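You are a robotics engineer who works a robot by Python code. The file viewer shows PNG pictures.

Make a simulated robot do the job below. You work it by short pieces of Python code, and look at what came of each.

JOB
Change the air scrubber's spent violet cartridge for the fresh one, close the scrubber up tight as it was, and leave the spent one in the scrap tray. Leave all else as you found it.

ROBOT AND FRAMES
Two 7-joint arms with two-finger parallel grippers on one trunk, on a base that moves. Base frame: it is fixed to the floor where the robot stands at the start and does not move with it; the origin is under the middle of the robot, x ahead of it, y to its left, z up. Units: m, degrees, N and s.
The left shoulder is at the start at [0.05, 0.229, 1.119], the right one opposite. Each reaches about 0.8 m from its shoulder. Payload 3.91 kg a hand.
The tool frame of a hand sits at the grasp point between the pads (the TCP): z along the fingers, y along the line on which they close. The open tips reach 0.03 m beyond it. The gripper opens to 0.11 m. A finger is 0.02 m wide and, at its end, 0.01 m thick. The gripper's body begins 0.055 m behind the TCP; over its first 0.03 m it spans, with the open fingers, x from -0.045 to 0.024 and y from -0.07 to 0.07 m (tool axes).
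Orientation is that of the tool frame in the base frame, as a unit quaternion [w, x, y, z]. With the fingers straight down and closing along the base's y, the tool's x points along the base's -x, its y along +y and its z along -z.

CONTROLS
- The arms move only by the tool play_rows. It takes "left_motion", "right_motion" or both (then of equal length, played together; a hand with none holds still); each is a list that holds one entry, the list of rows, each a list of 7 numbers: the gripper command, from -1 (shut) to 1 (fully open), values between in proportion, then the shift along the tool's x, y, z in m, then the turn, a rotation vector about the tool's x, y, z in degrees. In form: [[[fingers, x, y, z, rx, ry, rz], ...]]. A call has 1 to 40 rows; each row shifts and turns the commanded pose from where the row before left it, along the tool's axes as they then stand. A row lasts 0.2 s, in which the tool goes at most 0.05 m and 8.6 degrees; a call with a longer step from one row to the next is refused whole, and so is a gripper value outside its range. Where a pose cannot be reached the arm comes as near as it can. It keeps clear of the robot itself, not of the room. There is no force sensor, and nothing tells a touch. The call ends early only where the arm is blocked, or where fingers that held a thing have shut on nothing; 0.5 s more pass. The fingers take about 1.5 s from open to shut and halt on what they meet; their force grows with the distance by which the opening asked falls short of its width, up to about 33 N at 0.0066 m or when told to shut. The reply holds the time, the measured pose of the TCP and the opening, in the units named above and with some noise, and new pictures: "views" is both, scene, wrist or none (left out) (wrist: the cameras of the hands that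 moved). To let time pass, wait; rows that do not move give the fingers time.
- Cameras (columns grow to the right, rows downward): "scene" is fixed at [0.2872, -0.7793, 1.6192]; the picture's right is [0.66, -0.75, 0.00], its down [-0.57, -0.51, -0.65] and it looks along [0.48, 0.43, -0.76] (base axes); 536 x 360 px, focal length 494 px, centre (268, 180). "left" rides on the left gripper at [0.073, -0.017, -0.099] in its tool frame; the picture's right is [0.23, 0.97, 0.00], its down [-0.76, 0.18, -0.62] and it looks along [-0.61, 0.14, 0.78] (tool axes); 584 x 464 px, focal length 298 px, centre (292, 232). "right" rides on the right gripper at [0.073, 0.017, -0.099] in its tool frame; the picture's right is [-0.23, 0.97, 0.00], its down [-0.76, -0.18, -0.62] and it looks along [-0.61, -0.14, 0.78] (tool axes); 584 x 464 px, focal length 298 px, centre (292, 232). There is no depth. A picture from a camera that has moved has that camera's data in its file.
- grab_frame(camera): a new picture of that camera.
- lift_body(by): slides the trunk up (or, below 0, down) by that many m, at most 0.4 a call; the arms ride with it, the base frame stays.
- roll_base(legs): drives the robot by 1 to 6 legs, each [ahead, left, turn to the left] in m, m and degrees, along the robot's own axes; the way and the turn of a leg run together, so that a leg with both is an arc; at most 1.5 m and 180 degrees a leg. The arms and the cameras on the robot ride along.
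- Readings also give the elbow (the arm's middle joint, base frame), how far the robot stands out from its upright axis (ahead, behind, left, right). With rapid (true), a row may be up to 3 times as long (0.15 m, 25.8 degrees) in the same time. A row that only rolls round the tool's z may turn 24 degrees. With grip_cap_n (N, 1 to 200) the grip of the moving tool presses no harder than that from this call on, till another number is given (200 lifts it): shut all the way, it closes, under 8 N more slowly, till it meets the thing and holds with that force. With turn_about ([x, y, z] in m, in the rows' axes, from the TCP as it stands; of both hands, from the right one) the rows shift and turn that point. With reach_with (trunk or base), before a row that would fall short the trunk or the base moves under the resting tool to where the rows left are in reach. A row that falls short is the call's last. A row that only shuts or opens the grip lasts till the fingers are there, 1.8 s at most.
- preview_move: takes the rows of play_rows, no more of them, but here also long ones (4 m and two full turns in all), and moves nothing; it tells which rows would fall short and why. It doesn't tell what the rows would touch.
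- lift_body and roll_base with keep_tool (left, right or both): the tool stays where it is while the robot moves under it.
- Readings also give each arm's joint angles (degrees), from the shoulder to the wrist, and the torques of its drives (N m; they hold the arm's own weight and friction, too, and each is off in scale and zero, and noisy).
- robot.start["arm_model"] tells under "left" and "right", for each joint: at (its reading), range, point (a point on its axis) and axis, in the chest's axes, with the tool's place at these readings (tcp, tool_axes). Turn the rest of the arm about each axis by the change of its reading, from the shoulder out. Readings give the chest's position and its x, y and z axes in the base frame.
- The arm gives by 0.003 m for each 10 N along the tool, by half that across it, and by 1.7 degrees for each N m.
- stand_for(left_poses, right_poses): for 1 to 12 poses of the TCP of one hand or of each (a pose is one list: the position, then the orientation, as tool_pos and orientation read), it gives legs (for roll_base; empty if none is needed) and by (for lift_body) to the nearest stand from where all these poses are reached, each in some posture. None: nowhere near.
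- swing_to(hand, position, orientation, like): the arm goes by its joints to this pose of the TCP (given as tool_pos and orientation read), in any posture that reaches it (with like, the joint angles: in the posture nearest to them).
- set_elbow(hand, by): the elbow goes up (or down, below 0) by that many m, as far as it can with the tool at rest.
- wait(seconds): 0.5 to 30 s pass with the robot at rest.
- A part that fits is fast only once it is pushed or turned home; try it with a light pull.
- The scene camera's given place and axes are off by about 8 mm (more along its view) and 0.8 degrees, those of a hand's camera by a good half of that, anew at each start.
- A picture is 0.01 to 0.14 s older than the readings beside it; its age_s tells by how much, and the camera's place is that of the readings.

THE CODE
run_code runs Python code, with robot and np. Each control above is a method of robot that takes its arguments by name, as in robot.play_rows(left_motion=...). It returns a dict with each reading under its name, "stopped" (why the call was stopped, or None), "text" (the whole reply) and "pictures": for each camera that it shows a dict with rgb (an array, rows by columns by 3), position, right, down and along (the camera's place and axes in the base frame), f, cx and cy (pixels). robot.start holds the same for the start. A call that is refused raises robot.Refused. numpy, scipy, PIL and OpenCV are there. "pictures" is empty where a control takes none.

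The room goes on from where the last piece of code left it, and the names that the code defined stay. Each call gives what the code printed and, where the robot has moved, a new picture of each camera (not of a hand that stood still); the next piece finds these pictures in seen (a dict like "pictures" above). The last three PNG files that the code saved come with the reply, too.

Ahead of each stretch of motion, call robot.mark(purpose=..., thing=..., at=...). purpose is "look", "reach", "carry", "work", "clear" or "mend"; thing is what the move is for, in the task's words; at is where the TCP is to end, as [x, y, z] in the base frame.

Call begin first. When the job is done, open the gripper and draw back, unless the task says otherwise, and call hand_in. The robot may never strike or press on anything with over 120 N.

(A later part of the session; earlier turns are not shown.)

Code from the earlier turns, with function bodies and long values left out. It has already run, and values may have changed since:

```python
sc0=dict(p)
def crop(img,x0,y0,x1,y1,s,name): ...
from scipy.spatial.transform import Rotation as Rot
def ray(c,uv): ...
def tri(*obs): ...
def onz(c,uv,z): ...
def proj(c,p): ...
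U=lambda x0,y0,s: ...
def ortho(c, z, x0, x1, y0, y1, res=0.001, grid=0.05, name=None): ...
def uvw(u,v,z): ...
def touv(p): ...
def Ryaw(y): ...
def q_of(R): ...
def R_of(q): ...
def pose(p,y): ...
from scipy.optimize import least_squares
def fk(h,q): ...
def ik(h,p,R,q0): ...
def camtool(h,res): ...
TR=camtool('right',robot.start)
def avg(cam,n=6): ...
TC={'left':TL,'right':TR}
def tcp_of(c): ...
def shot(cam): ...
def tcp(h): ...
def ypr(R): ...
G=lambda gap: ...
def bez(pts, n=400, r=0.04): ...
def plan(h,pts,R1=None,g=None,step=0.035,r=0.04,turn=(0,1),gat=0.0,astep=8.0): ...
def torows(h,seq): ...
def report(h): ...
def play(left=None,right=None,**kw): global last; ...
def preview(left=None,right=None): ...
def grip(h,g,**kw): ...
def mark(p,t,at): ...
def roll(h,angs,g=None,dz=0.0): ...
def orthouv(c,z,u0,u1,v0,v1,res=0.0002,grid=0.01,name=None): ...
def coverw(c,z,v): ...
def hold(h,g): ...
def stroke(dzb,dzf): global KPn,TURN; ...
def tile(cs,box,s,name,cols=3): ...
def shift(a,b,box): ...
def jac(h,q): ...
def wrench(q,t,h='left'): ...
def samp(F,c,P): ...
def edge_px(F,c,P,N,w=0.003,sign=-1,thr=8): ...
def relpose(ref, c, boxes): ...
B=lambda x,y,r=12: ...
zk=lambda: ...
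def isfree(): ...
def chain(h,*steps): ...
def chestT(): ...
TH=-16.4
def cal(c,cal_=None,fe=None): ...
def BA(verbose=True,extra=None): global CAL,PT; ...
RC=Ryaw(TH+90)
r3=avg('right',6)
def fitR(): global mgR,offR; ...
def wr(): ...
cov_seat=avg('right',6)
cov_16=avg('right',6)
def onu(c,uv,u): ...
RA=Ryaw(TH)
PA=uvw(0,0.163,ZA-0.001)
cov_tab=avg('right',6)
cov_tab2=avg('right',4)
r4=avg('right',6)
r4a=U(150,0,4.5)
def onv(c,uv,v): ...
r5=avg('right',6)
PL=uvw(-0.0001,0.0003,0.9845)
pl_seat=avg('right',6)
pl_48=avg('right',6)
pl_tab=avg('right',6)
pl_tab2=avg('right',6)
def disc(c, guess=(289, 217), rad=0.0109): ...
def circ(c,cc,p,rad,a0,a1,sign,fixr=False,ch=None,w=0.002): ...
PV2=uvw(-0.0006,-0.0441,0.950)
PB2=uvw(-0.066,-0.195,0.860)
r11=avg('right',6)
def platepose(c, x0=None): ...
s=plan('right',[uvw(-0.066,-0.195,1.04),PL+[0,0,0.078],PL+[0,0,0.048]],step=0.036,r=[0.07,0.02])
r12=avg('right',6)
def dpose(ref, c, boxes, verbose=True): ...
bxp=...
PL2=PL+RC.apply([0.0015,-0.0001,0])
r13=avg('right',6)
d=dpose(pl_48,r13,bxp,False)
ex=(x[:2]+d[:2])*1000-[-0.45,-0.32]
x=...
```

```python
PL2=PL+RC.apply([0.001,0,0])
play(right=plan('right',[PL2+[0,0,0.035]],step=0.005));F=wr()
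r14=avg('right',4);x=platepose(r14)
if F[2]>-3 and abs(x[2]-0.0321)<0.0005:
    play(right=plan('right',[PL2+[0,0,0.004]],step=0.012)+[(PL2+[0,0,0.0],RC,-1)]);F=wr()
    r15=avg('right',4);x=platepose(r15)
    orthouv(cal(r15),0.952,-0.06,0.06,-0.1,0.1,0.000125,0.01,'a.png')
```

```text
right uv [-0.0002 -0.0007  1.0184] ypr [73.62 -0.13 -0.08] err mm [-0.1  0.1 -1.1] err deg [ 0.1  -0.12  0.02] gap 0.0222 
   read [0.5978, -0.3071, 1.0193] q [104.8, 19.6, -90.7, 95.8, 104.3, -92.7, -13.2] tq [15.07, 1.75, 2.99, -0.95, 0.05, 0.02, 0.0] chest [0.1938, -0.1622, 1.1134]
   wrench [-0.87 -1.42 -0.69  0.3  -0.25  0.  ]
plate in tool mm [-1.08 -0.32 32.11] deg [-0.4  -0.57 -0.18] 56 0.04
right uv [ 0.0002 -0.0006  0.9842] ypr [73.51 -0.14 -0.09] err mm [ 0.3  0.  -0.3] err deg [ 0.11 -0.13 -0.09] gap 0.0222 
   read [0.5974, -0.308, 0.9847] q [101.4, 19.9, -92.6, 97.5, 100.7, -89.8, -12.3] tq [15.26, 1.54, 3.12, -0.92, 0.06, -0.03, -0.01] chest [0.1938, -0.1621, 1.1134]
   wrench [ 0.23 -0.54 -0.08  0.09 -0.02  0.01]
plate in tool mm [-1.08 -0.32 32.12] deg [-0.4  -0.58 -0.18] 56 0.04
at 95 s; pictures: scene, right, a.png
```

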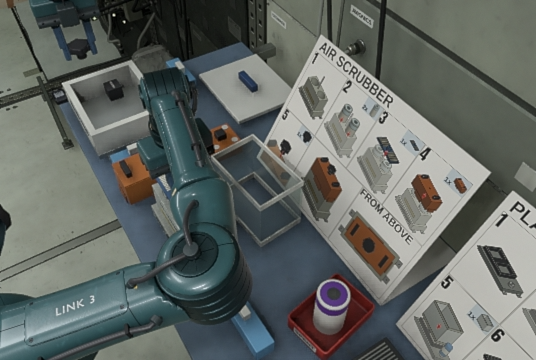

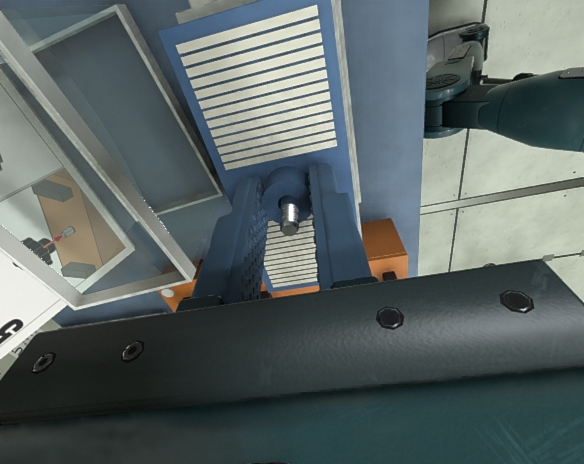

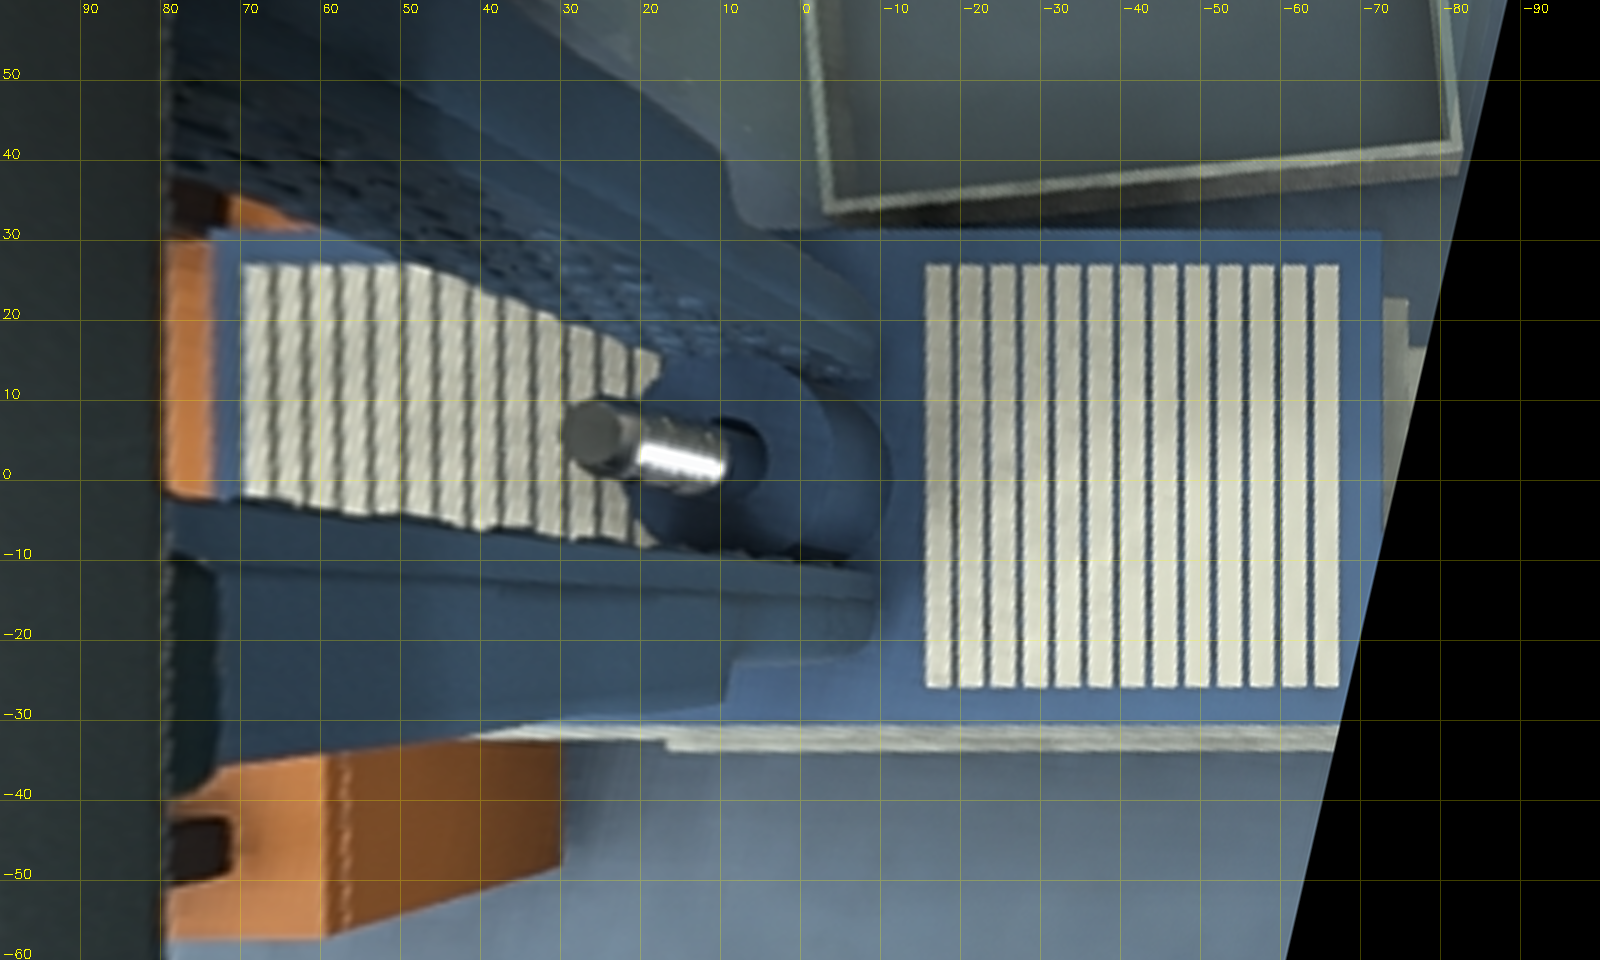

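```python
PL3=PL2+RC.apply([0.0002,0.0008,0.0005])
play(right=[(PL3,RC,-1)]);wr()
mark('clear',"air scrubber's filter plate",PL3)
grip('right',G(0.04))
r16=avg('right',6);x=platepose(r16)
bx5=[(B(122,12,11),0.826),(B(219,195,9),0.826),(B(76,306,12),0.943),(B(134,250,12),0.88),(B(66,235,16),0.93),(B(30,18,14),0.826),(B(460,208,25),0.0),(B(290,228,8),0.9868)]
d=dpose(r5,r16,bx5);print('plate vs. start',(x[:3]+d[:3])*1000-[-0.4,0.62,31.48],np.degrees(x[5]+d[5])+0.17)
```

```text
right uv [ 0.0001 -0.0017  0.9855] ypr [73.54 -0.06 -0.06] err mm [ 0.7 -1.   1.5] err deg [ 0.04 -0.08 -0.06] gap 0.0222 
   read [0.5969, -0.3081, 0.9849] q [101.4, 20.0, -92.6, 97.7, 100.7, -89.8, -12.2] tq [15.13, 0.99, 3.14, -1.07, 0.16, -0.07, -0.05] chest [0.1938, -0.1621, 1.1134]
   wrench [ 1.46  1.45  0.2  -0.31  0.32  0.05]
right uv [ 0.0001 -0.0016  0.9854] ypr [73.54 -0.06 -0.06] err mm [ 0.8 -0.9  1.4] err deg [ 0.04 -0.07 -0.06] gap 0.0403 
   read [0.597, -0.3081, 0.9849] q [101.4, 20.0, -92.6, 97.6, 100.7, -89.8, -12.2] tq [15.51, 1.31, 3.03, -0.89, 0.13, -0.04, 0.0] chest [0.1938, -0.1621, 1.1134]
plate in tool mm [-1.04 -0.26 32.28] deg [-0.48 -0.56 -0.22] 58 0.03
[122.  12.] 0.826 [0.87 2.55] | [219. 195.] 0.826 [-0.37  0.34] | [ 76. 306.] 0.943 [ 1.19 -0.05] | [134. 250.] 0.88 [0.67 0.12] | [ 66. 235.] 0.93 [1.15 0.15] | [30. 18.] 0.826 [3.99 3.09] | [460. 208.] 0.0 [0.27 0.09] | [290. 228.] 0.9868 [-1.38  0.93] | 
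 hand moved (tool mm) [ 1.14  0.9  -1.12] [0.07 0.04 0.05] 0.25
plate vs. start [ 0.5012  0.0198 -0.3152] -0.0005725138620251147
at 96 s; pictures: scene, right
```

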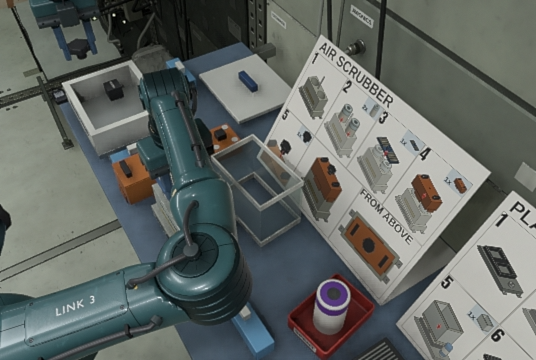

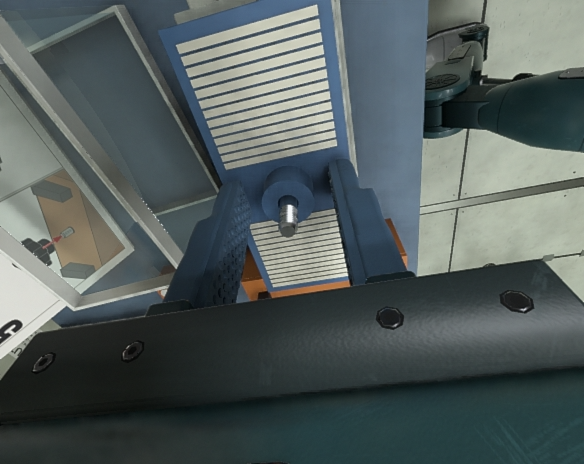

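```python
PA2=PA+[0,0,0.001]
s=plan('right',[PL3+[0,0,0.058],uvw(0,0.163,1.04),PA2],RA,G(0.09),step=0.036,r=[0.022,0.045],turn=(0.1,0.7),gat=0.08)
pv=preview(right=s)
if 'every row' in pv['text']:
    mark('reach',"air scrubber's cover",PA2)
    play(right=s);wr()
    r17=avg('right',6)
def coverpose(c):
    T=cal(TR);F=c['rgb'].astype(float);F=F[...,0]-F[...,2]
    P=[];N=[]
    for x in np.linspace(0.022,0.074,14): P.append([x,-0.036,0]);N.append([0,-1,0])
    for x in np.linspace(-0.005,0.02,6): P.append([x,-0.036,0]);N.append([0,-1,0])
    for x in np.linspace(-0.03,0.06,20): P.append([x,0.036,0]);N.append([0,1,0])
    for y in np.linspace(-0.033,-0.021,8): P.append([0.078,y,0]);N.append([1,0,0])
    P=np.array(P);N=np.array(N,float);x=np.array([0,0,-0.0045,0.])
    Rm=lambda x:Rot.from_rotvec([0,0,x[3]])
    for it in range(3):
        E,ok=edge_px(F,T,Rm(x).apply(P)+x[:3],Rm(x).apply(N),0.003 if it==0 else 0.0015,sign=-1,thr=10)
        def f(x):
            Q=Rm(x).inv().apply(np.array([onz(T,e,x[2]) for e in E[ok]])-x[:3]);return ((Q-P[ok])*N[ok]).sum(1)*1000
        s=least_squares(f,x,x_scale=0.001,loss='soft_l1',f_scale=0.1);x=s.x
    print('cover in tool mm',(x[:3]*1000).round(2),'deg',np.degrees(x[3]).round(2),ok.sum(),np.abs(s.fun).mean().round(2));return x
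for c in (r3,cov_seat,cov_16,cov_tab,cov_tab2,r17): coverpose(c)
print(shift(cov_tab,r17,B(287,233,18)))
```

```text
17 rows: every row is in reach
right uv [0.0004 0.1626 0.8803] ypr [-16.37   0.15  -0.02] err mm [ 0.2 -0.5 -1. ] err deg [0.03 0.15 0.03] gap 0.09 
   read [0.6441, -0.1509, 0.8809] q [96.3, -12.3, -106.8, 67.8, 103.1, -75.7, 77.8] tq [16.05, 1.68, 2.47, -0.99, 0.11, 0.05, -0.01] chest [0.1939, -0.1621, 1.1136]
   wrench [-0.44 -0.06  0.63  0.07 -0.13  0.01]
cover in tool mm [ 0.03 -0.61 -4.19] deg 0.0 48 0.06
cover in tool mm [-0.44 -0.09 -4.12] deg 0.03 48 0.07
cover in tool mm [-0.44 -0.06 -4.12] deg 0.0 47 0.05
cover in tool mm [-0.41 -0.1  -4.33] deg 0.01 48 0.06
cover in tool mm [-0.44 -0.05 -5.46] deg 0.04 48 0.06
cover in tool mm [ 0.2   0.13 -4.29] deg -0.1 48 0.06
[ 0.24 -1.53]
at 100 s; pictures: scene, right
```

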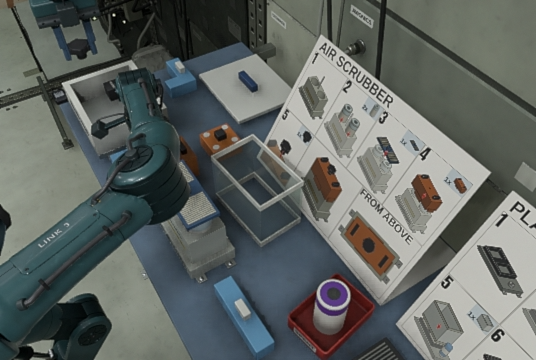

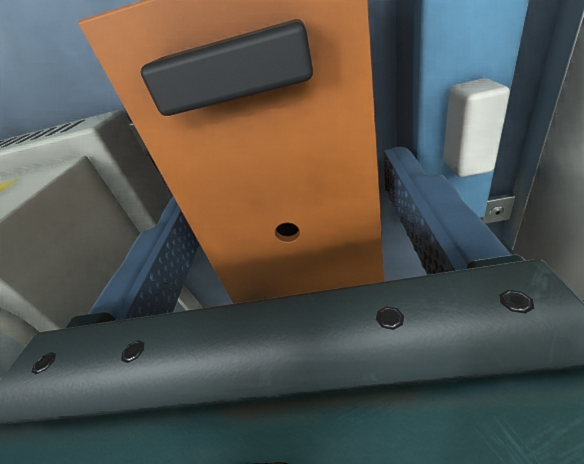

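```python
grip('right',-1)
c=avg('right',4);x=coverpose(c)
COV2=uvw(0,0,0.968)-RC.apply([x[0],x[1],0])
mark('carry',"air scrubber's cover",COV2)
s=plan('right',[uvw(0,0.163,1.08),COV2+[0,0,0.112],COV2+[0,0,0.065]],RC,step=0.032,r=[0.04,0.02],turn=(0.42,0.88))
play(right=s);wr()
r18=avg('right',6);x=coverpose(r18)
bxc=[b for i,b in enumerate(bxp) if i not in (1,3)]
d=dpose(pl_48,r18,bxc);print('offset',(x[:2]+d[:2])*1000-[-0.45,-0.32],np.degrees(x[3]+d[5]))
d=dpose(r4,r18,bxc[:5]);print('offset',(x[:2]+d[:2])*1000-[0.32,-0.06],np.degrees(x[3]+d[5]))
```

```text
right uv [0.0005 0.1644 0.8818] ypr [-16.32   0.08   0.02] err mm [0.9 1.2 0.5] err deg [0.04 0.07 0.08] gap 0.0719 
   read [0.6441, -0.1495, 0.881] q [96.4, -12.3, -106.7, 67.9, 103.1, -75.8, 77.8] tq [15.53, 1.74, 2.52, -1.03, 0.13, 0.03, 0.01] chest [0.1938, -0.1621, 1.1136]
cover in tool mm [ 0.05 -0.14 -3.17] deg -0.03 48 0.05
right uv [-0.0007  0.0004  1.0334] ypr [73.45  0.3   0.14] err mm [-0.4  0.5  0.4] err deg [-0.25  0.22 -0.15] gap 0.0719 
   read [0.5982, -0.3063, 1.0327] q [104.4, 18.9, -87.9, 94.6, 104.2, -95.9, -12.9] tq [15.94, 1.91, 3.46, -1.04, 0.09, 0.01, 0.04] chest [0.1938, -0.163, 1.1135]
   wrench [-1.08 -1.53  1.12  0.32 -0.25 -0.04]
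cover in tool mm [ 0.03 -0.07 -2.98] deg -0.07 48 0.06
[66. 14.] 0.943 [1.47 0.56] | [102. 258.] 0.943 [0.82 0.07] | [ 57. 225.] 0.9 [0.81 0.39] | [ 42. 286.] 0.955 [0.46 0.42] | [ 20. 120.] 0.85 [1.19 0.83] | [484. 261.] 0.0 [0.22 0.73] | [457. 190.] 0.0 [-0.31  1.24] | 
 hand moved (tool mm) [-0.35 -0.31 -0.94] [-0.14  0.28  0.1 ] 0.12
offset [ 0.1317 -0.0589] 0.03383874867224292
[66. 14.] 0.943 [-1.34  0.83] | [102. 258.] 0.943 [-0.4   2.46] | [ 57. 225.] 0.9 [-0.63  2.41] | [ 42. 286.] 0.955 [-0.85  2.77] | [ 20. 120.] 0.85 [-0.47  2.08] | 
 hand moved (tool mm) [-0.42 -0.58  2.05] [-0.09  0.29  0.18] 0.05
offset [-0.7128 -0.5975] 0.10942300822120953
at 105 s; pictures: scene, right
```

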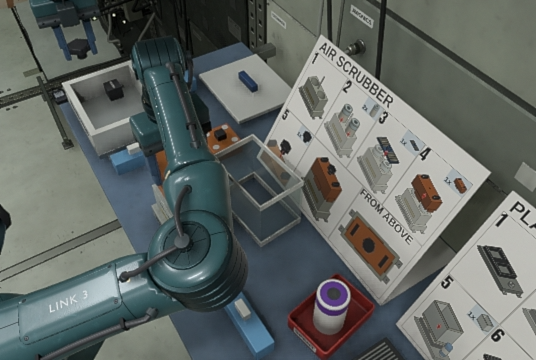

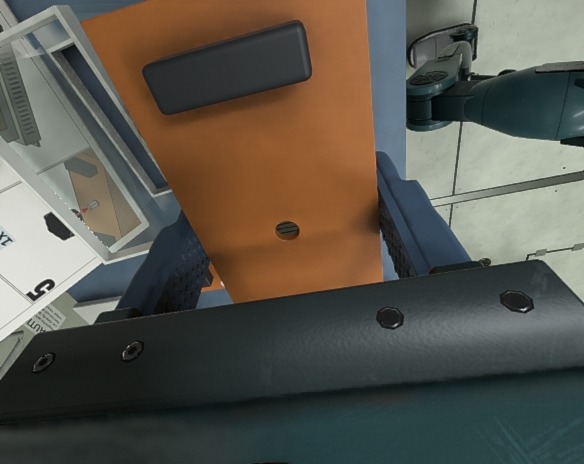

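```python
play(right=plan('right',[COV2+[0,0,0.04]],step=0.014)+[(COV2+[0,0,z],RC,-1) for z in (0.036,0.032)]);F=wr()
c=avg('right',3);x=coverpose(c)
if F[2]>-2.5:
    play(right=plan('right',[COV2+[0,0,0.021]],step=0.008));F=wr()
    r19=avg('right',6);x=coverpose(r19)
    bx16=[(B(76,306,12),0.943),(B(134,250,12),0.88),(B(66,235,16),0.93),(B(30,22,14),0.826),(B(460,208,25),0.0),(B(45,190,20),0.9),(B(72,12,11),0.943),(B(72,268,16),0.93)]
    d=dpose(cov_16,r19,bx16);print('offset',(x[:2]+d[:2])*1000-[-0.44,-0.06],np.degrees(x[3]+d[5]))
    tile([cov_16,r19],(265,210,310,255),14,'a.png',2)
```

```text
right uv [-0.0002 -0.0006  1.0005] ypr [73.34  0.14  0.25] err mm [-0.3 -0.6  0.5] err deg [-0.06  0.28 -0.27] gap 0.0719 
   read [0.5972, -0.3066, 1.0005] q [101.1, 19.4, -89.7, 96.5, 100.9, -93.0, -12.1] tq [16.08, 1.01, 3.47, -1.17, 0.11, -0.02, -0.01] chest [0.1937, -0.1631, 1.1135]
   wrench [ 1.49  1.72  1.72 -0.33  0.26  0.01]
cover in tool mm [ 0.05 -0.06 -3.  ] deg -0.1 48 0.05
right uv [-0.0006 -0.      0.9891] ypr [73.31  0.26  0.24] err mm [-0.5  0.1  0.1] err deg [-0.18  0.3  -0.29] gap 0.0719 
   read [0.5964, -0.3067, 0.9894] q [99.9, 19.7, -90.3, 97.1, 99.8, -92.1, -11.9] tq [16.18, 0.9, 3.52, -1.0, 0.09, -0.02, -0.03] chest [0.1937, -0.1631, 1.1135]
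   wrench [ 1.34  1.75  1.75 -0.34  0.21  0.03]
cover in tool mm [ 0.05 -0.06 -3.01] deg -0.1 48 0.05
[ 76. 306.] 0.943 [ 3.88 -3.72] | [134. 250.] 0.88 [ 1.39 -1.33] | [ 66. 235.] 0.93 [ 3.04 -1.52] | [30. 22.] 0.826 [7.62 2.61] | [460. 208.] 0.0 [-1.02 -0.89] | [ 45. 190.] 0.9 [ 3.51 -0.57] | [72. 12.] 0.943 [-1.43  4.05] | [ 72. 268.] 0.93 [ 3.   -1.94] | 
 hand moved (tool mm) [ 0.58  1.76 -3.15] [ 0.24 -0.    0.32] 0.72
offset [1.0672 1.762 ] 0.22009180747382875
at 107 s; pictures: scene, right, a.png
```

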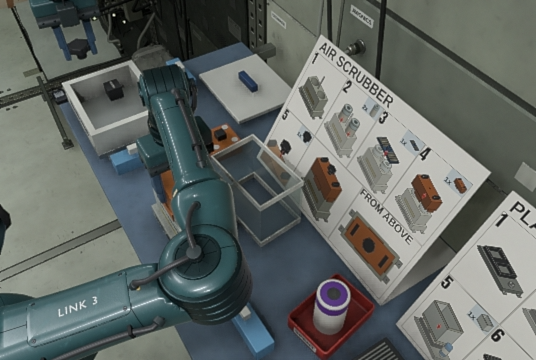

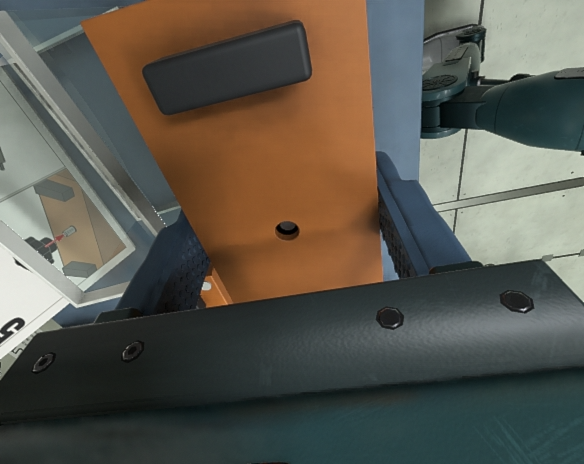

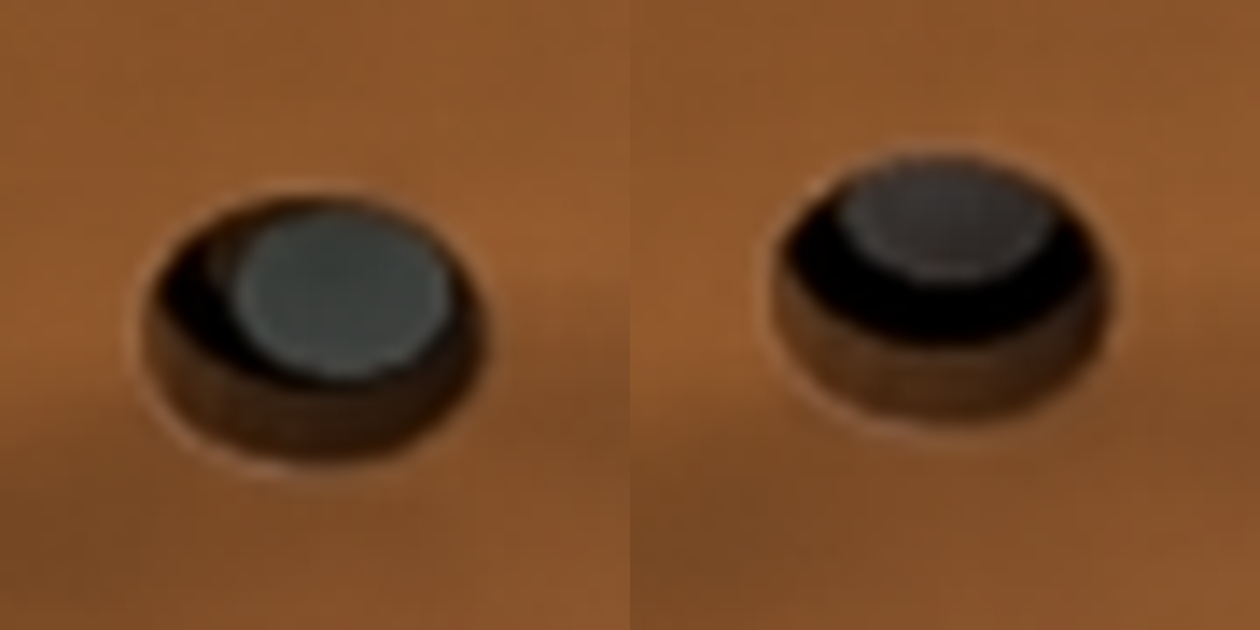

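```python
COV3=COV2+RC.apply([-0.0003,0,0]);RC2=Ryaw(TH+90.2)
play(right=[(COV3+[0,0,z],RC2,-1) for z in (0.018,0.014,0.010,0.007,0.005)]);F=wr()
c=avg('right',3);x=coverpose(c)
if F[2]>-1.5:
    play(right=[(COV3+[0,0,z],RC2,-1) for z in (0.002,0.0,-0.001)]);F=wr()
    c=avg('right',4);x=coverpose(c)
tile([cov_seat,c],(262,212,312,272),14,'a.png',2)
```

```text
right uv [ 0.0008 -0.0011  0.9774] ypr [73.99  0.05  0.17] err mm [ 0.5 -1.7  4.4] err deg [0.   0.18 0.19] gap 0.0719 
   read [0.5976, -0.3072, 0.9763] q [98.6, 19.7, -90.9, 97.3, 98.4, -91.1, -12.4] tq [12.1, 0.68, 1.55, -0.4, 0.13, 0.05, -0.03] chest [0.1934, -0.1629, 1.1137]
   wrench [ 0.73  1.31 -6.6  -0.14  0.14  0.04]
cover in tool mm [ 0.05 -0.06 -3.01] deg -0.1 48 0.07
at 108 s; pictures: scene, right, a.png
```

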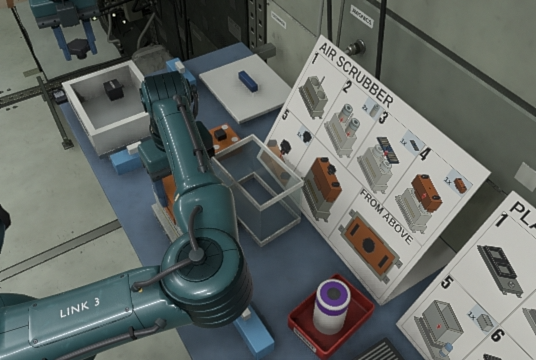

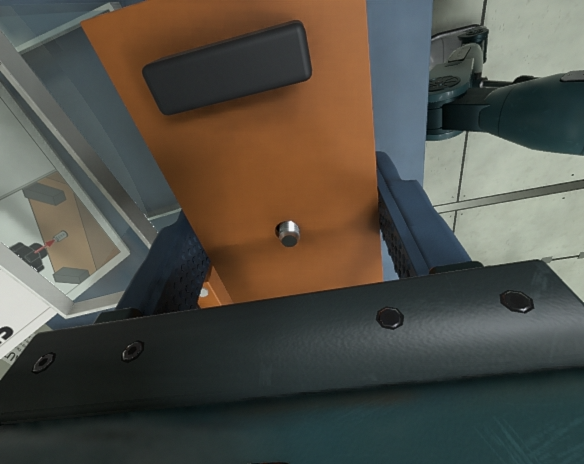

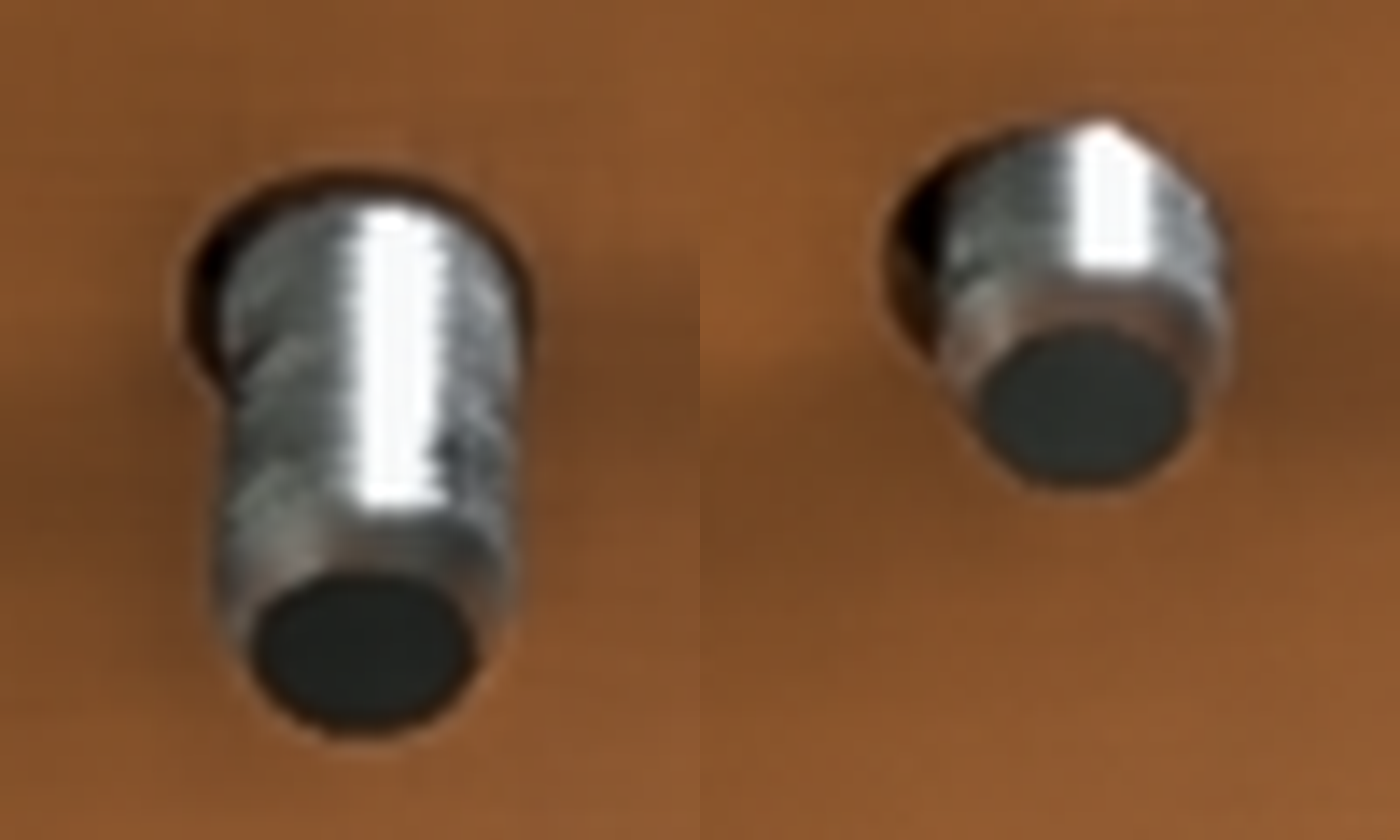

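```python
COV4=COV3+RC.apply([0.0006,0.0007,0])
mark('mend',"air scrubber's cover",COV4)
play(right=[(COV4+[0,0,0.0095],RC,-1)]);F=wr()
c2=avg('right',4);x=coverpose(c2)
tile([r3,c2],(262,212,312,272),14,'a.png',2)
```

```text
right uv [-0.0018 -0.0009  0.9771] ypr [73.38  0.14  0.13] err mm [-1.1 -0.4 -0.4] err deg [-0.1   0.16 -0.22] gap 0.0719 
   read [0.5972, -0.309, 0.9785] q [99.3, 19.9, -91.7, 97.7, 99.0, -90.4, -11.8] tq [16.09, 1.09, 3.38, -0.89, 0.24, -0.12, 0.03] chest [0.1935, -0.163, 1.1138]
   wrench [ 0.79  1.01  1.65 -0.27  0.27 -0.03]
cover in tool mm [ 0.03 -0.05 -3.02] deg -0.1 48 0.06
at 109 s; pictures: scene, a.png
```

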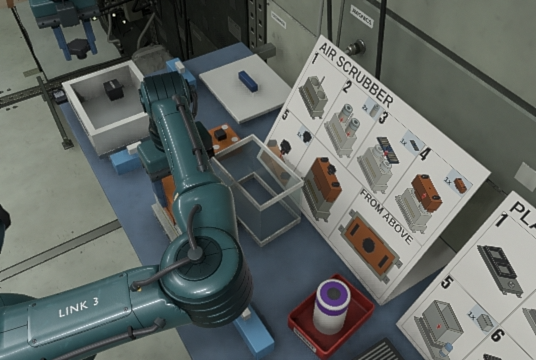

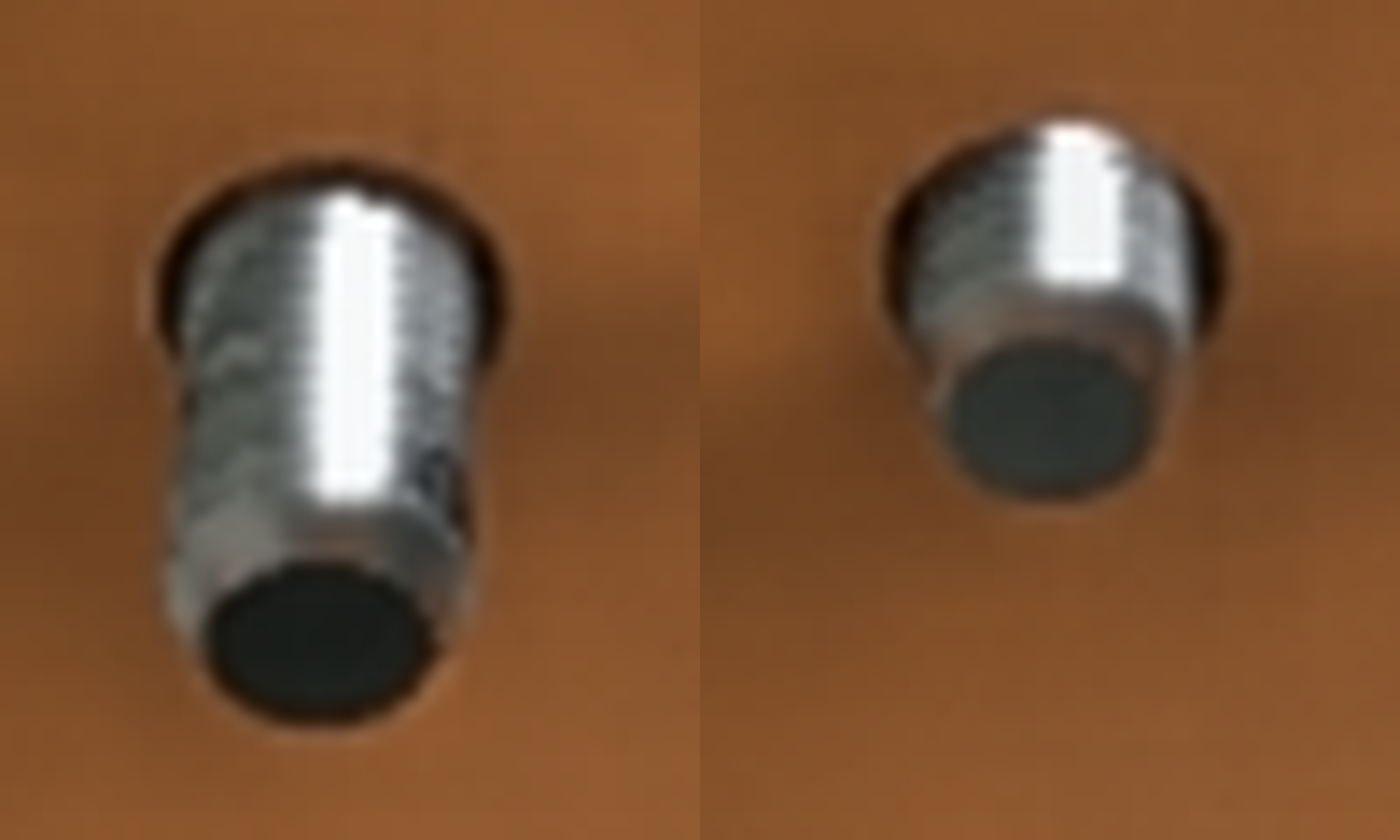

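```python
COV5=COV4+RC.apply([0.0007,0,0])
play(right=[(COV5+[0,0,z],RC,-1) for z in (0.0095,0.009,0.0075,0.0055)]);F=wr()
c=avg('right',3);x=coverpose(c)
if F[2]>-1.5:
    mark('carry',"air scrubber's cover",COV5)
    play(right=[(COV5+[0,0,z],RC,-1) for z in (0.003,0.0005,-0.001)]);F=wr()
    c=avg('right',4);x=coverpose(c)
tile([cov_seat,c],(262,212,312,272),14,'a.png',2)
```

```text
right uv [ 0.     -0.0008  0.9746] ypr [73.57 -0.28 -0.03] err mm [ 0.9 -0.1  1.1] err deg [ 0.26 -0.11 -0.03] gap 0.0719 
   read [0.5972, -0.3079, 0.9729] q [98.9, 20.1, -91.8, 97.9, 98.5, -89.9, -11.9] tq [15.94, 2.1, 2.97, -0.43, 0.07, -0.4, 0.02] chest [0.1937, -0.1629, 1.1139]
   wrench [-1.59 -3.15  0.8   0.21 -0.28 -0.02]
cover in tool mm [ 0.02 -0.1  -3.  ] deg -0.04 48 0.06
right uv [-0.0016 -0.0015  0.9728] ypr [73.57 -0.22 -0.27] err mm [-0.9 -0.3  5.8] err deg [ 0.13 -0.32 -0.03] gap 0.0719 
   read [0.5962, -0.3076, 0.973] q [98.7, 20.2, -91.8, 98.1, 98.2, -89.8, -11.8] tq [10.43, 0.92, 0.63, -0.31, -0.11, 0.17, 0.02] chest [0.1933, -0.1631, 1.1145]
   wrench [  0.53   0.44 -10.64   0.12  -0.15  -0.01]
cover in tool mm [ 0.03 -0.09 -2.99] deg -0.06 48 0.06
at 111 s; pictures: scene, right, a.png
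```

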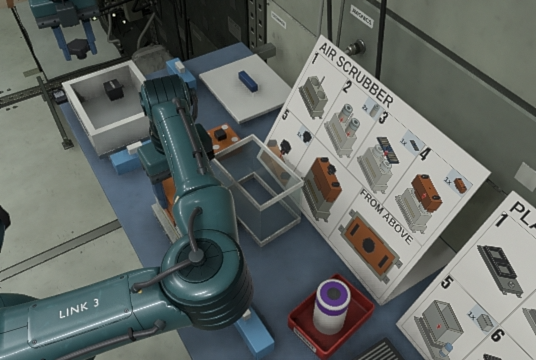

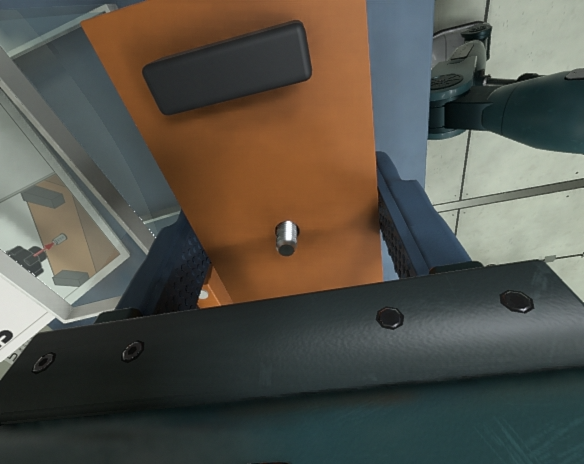

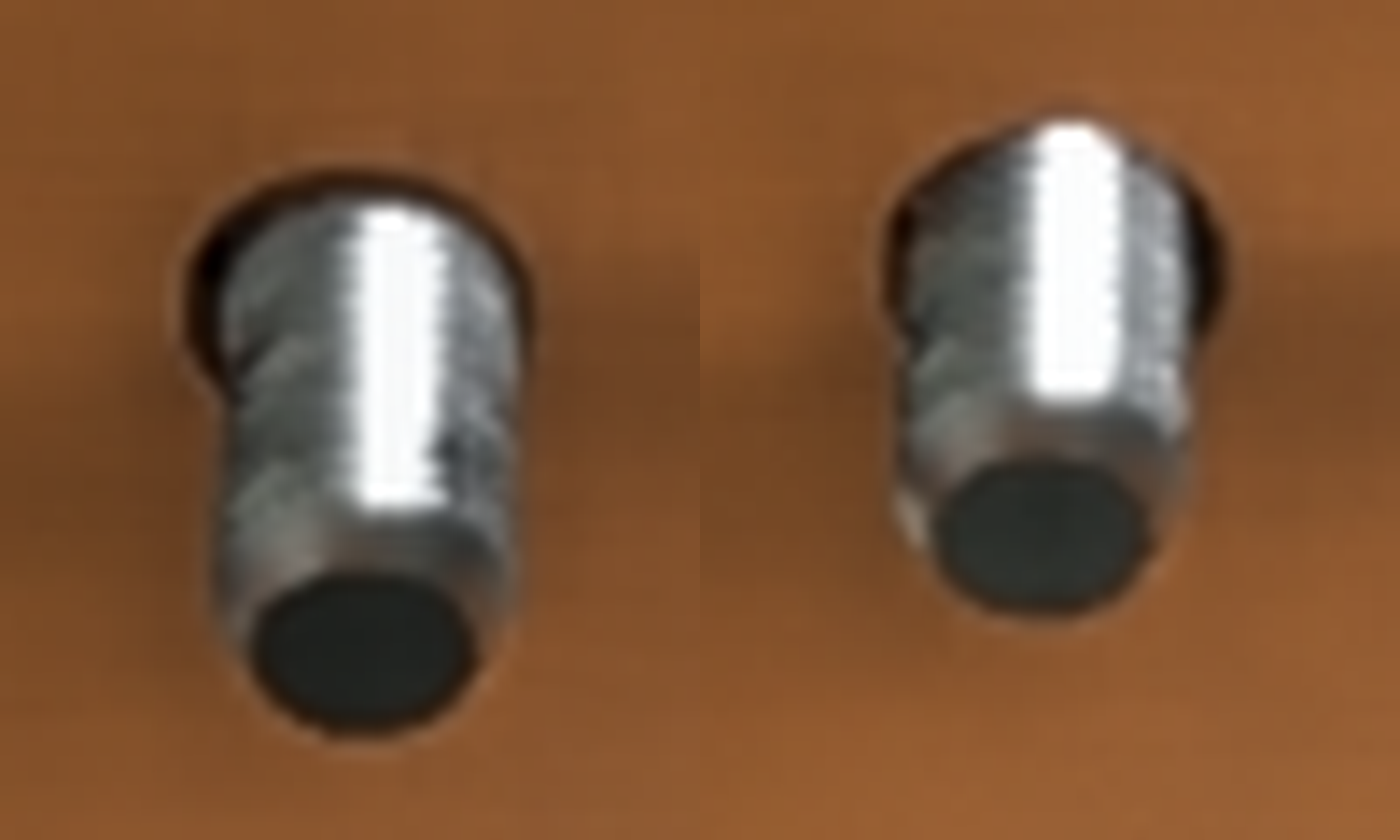

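```python
cc_=c
t=U(262,212,14)
for n,uv,z in [('r3',t(320,642),0.9675),('seat',t(362,657),0.9678),('c2',t(1050-700,420),0.9775),('now',t(1040-700,537),0.9729)]:
    print(n,onz(cal(TR),uv,z-0.9868)*1000)
bxs=[(B(72,317,10),0.943),(B(131,252,12),0.88),(B(56,243,16),0.93),(B(460,210,25),0.0),(B(42,198,20),0.9),(B(100,10,9),0.826),(B(66,278,16),0.93),(B(20,262,18),0.93),(B(140,220,9),0.826)]
d=dpose(cov_seat,cc_,bxs)
sc9=avg('scene',8);lq=avg('left',6)
tile([sc0,sc9],(135,160,215,260),9,'a.png',2)
crop(lq['rgb'],220,200,400,310,8,'b.png')
tile([cov_seat,cc_],(0,0,584,330),2,'c.png',1)
```

```text
r3 [  0.8026  -0.4256 -19.3   ]
seat [ -0.2106   0.4167 -19.    ]
c2 [-0.4253 -0.1036 -9.3   ]
now [ -0.5353  -0.3277 -13.9   ]
[131. 252.] 0.88 [ 2.55 -6.03] | [ 56. 243.] 0.93 [-1.79  6.13] | [460. 210.] 0.0 [-0.65 -2.42] | [ 42. 198.] 0.9 [ 4.01 -3.59] | [100.  10.] 0.826 [ 1.93 -0.7 ] | [ 66. 278.] 0.93 [ 3.83 -5.18] | [ 20. 262.] 0.93 [ 5.01 -5.33] | [140. 220.] 0.826 [ 3.57 -4.61] | 
 hand moved (tool mm) [ 1.34  1.38 -4.44] [ 0.26 -0.57 -0.15] 1.26
at 111 s; pictures: a.png, b.png, c.png
```

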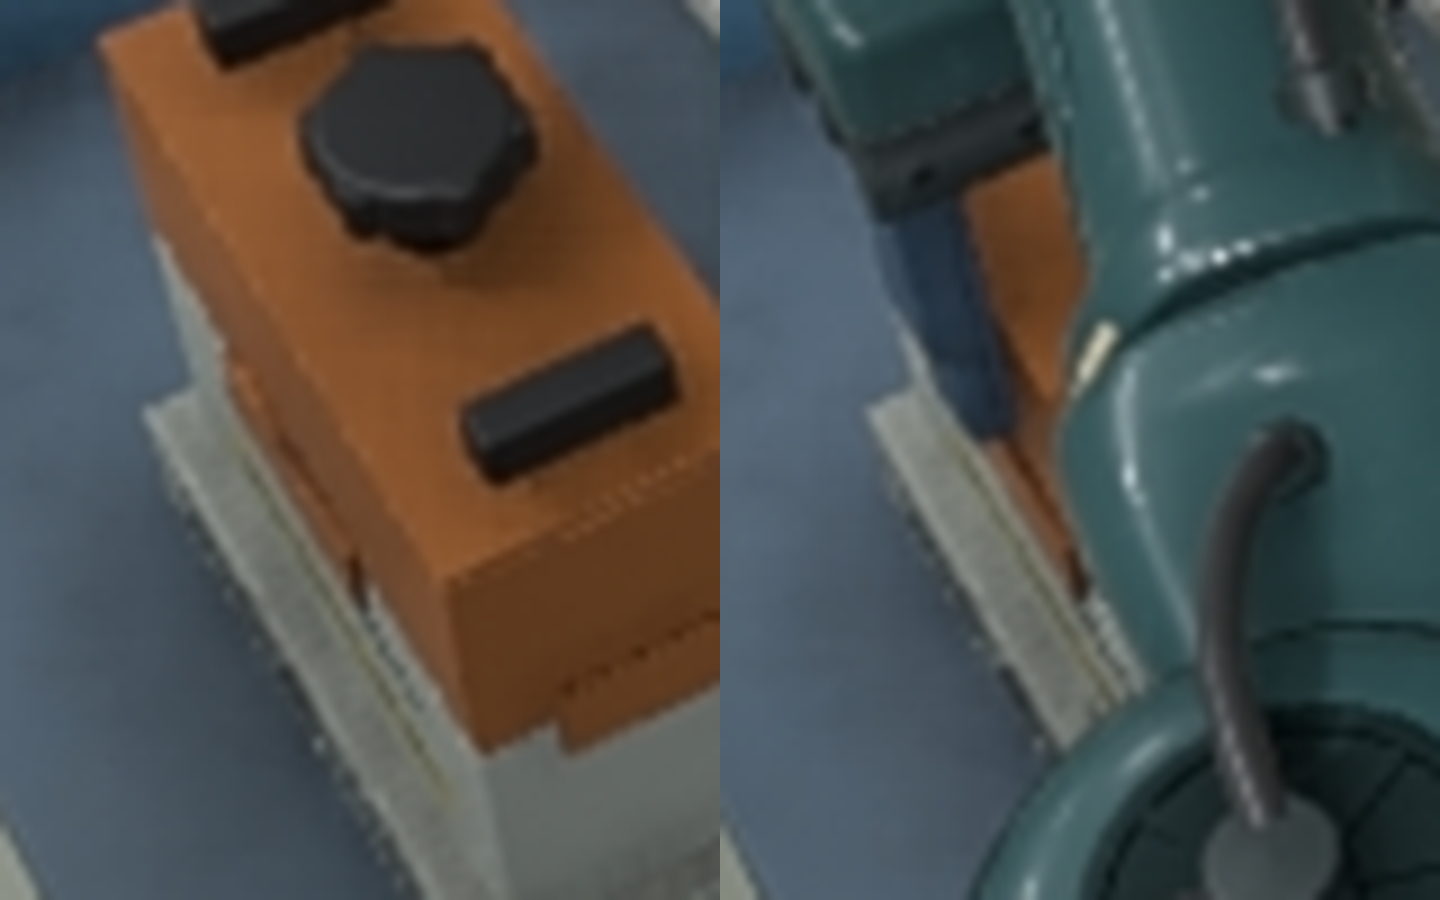

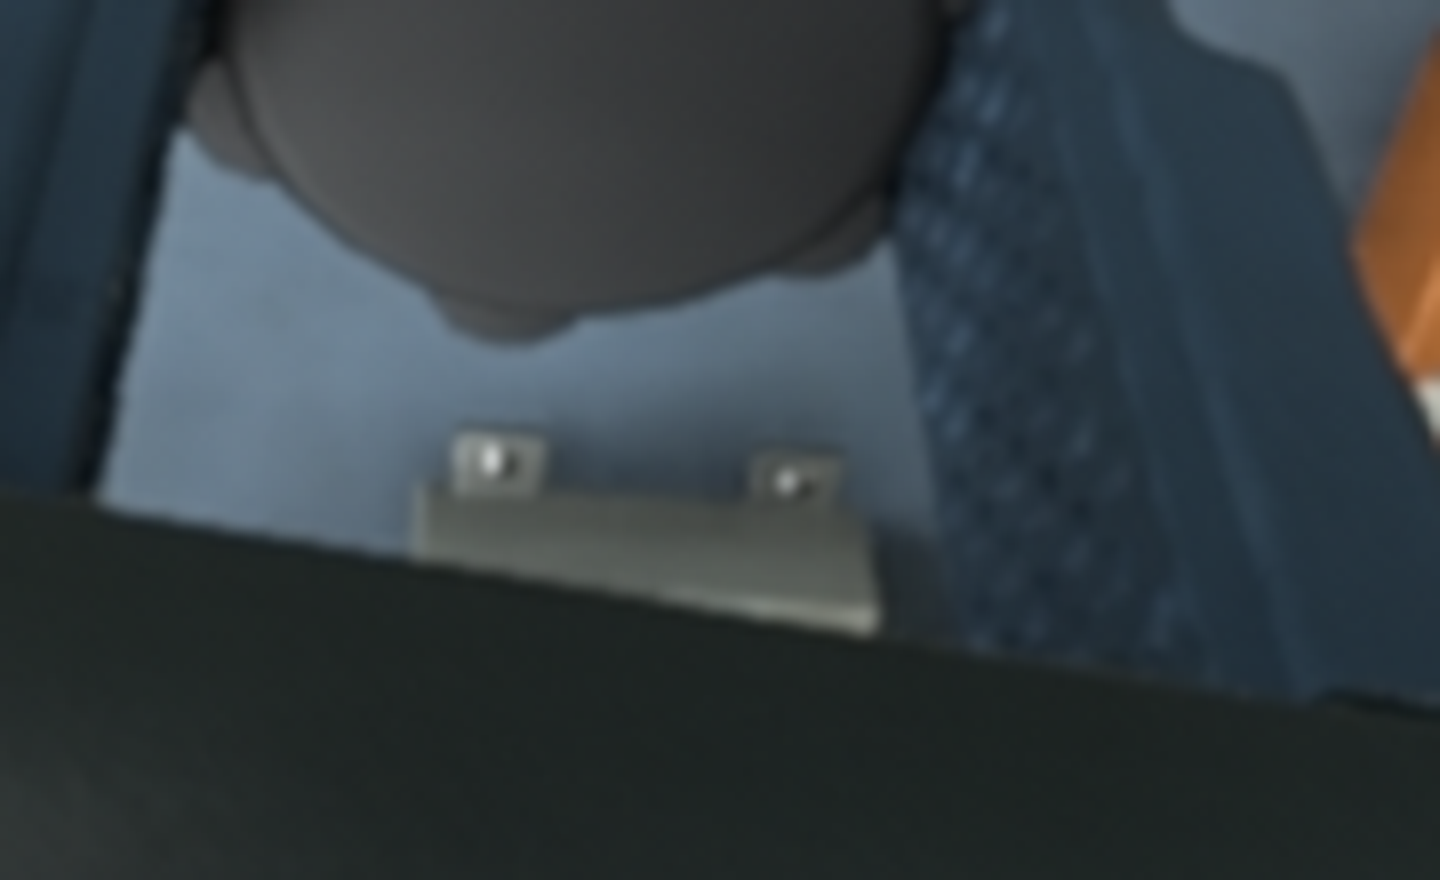

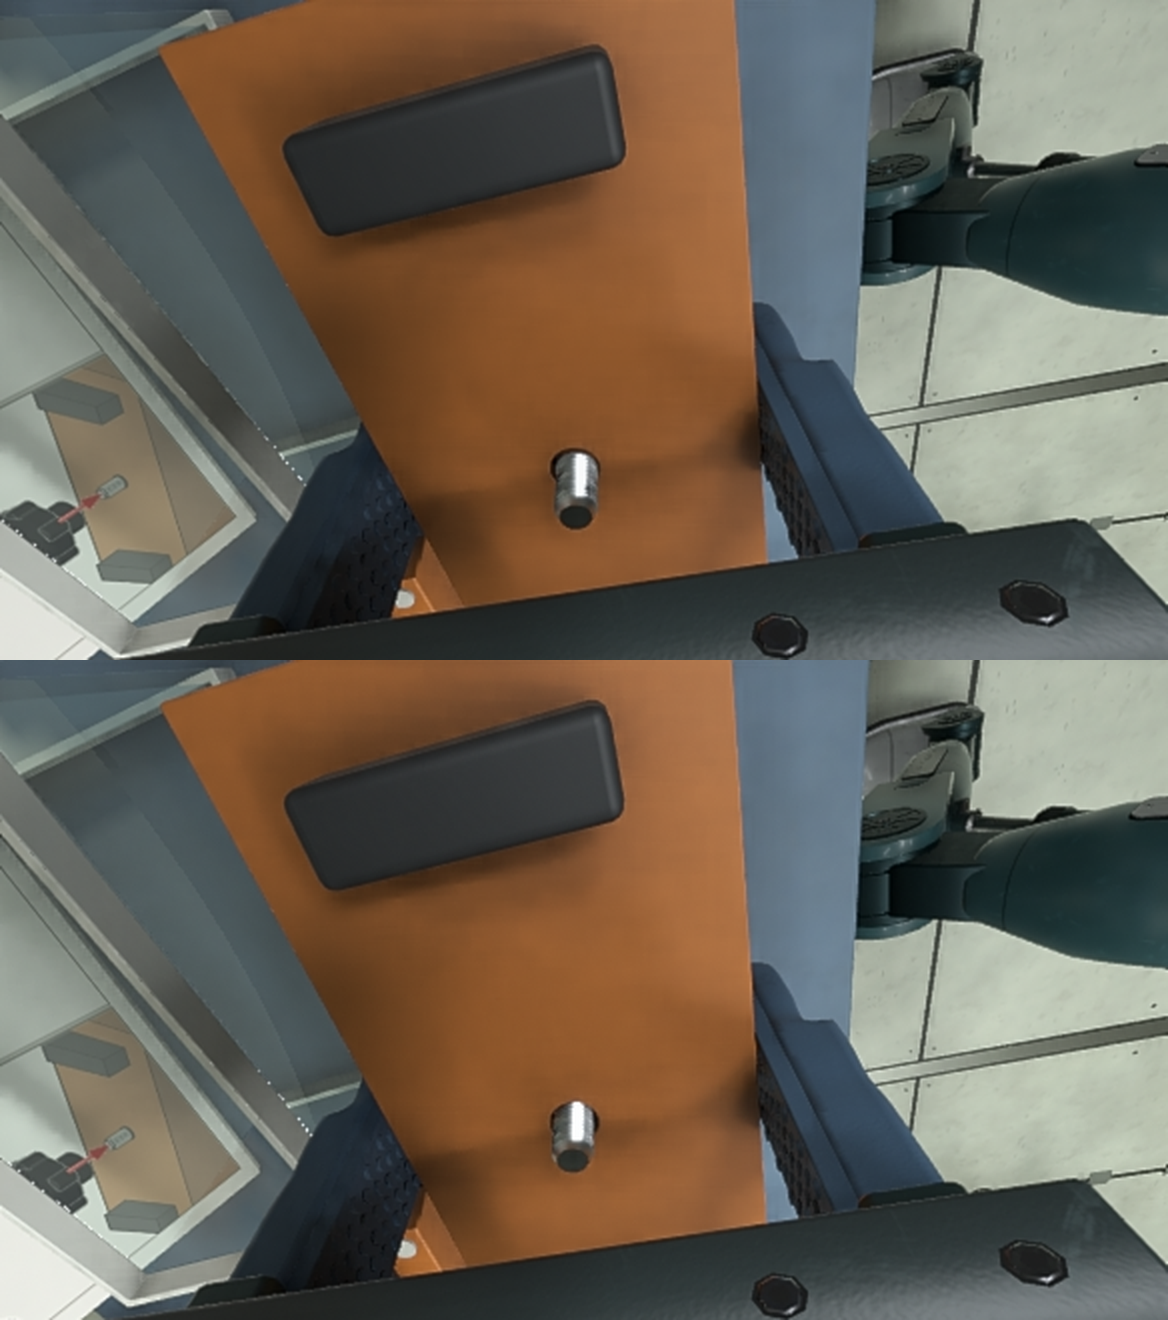

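```python
COV6=COV5+RC.apply([-0.0009,-0.0002,0])
mark('mend',"air scrubber's cover",COV6)
play(right=[(COV6+[0,0,z],RC,-1) for z in (0.0055,0.0055,0.004,0.002)]);F=wr()
c=avg('right',3);x=coverpose(c)
tile([cov_seat,c],(262,212,312,272),14,'a.png',2)
```

```text
right uv [-0.0007 -0.0007  0.9697] ypr [73.53 -0.    0.05] err mm [-0.3 -0.6 -0.3] err deg [ 0.01  0.04 -0.07] gap 0.0719 
   read [0.5971, -0.3073, 0.9696] q [98.4, 20.0, -91.9, 98.0, 98.0, -89.8, -11.7] tq [15.9, 1.38, 3.45, -0.45, 0.04, -0.06, 0.02] chest [0.194, -0.1615, 1.1157]
   wrench [-0.87 -0.75  0.97  0.09 -0.24 -0.02]
cover in tool mm [ 0.04 -0.06 -3.  ] deg -0.09 48 0.06
at 112 s; pictures: scene, right, a.png
```

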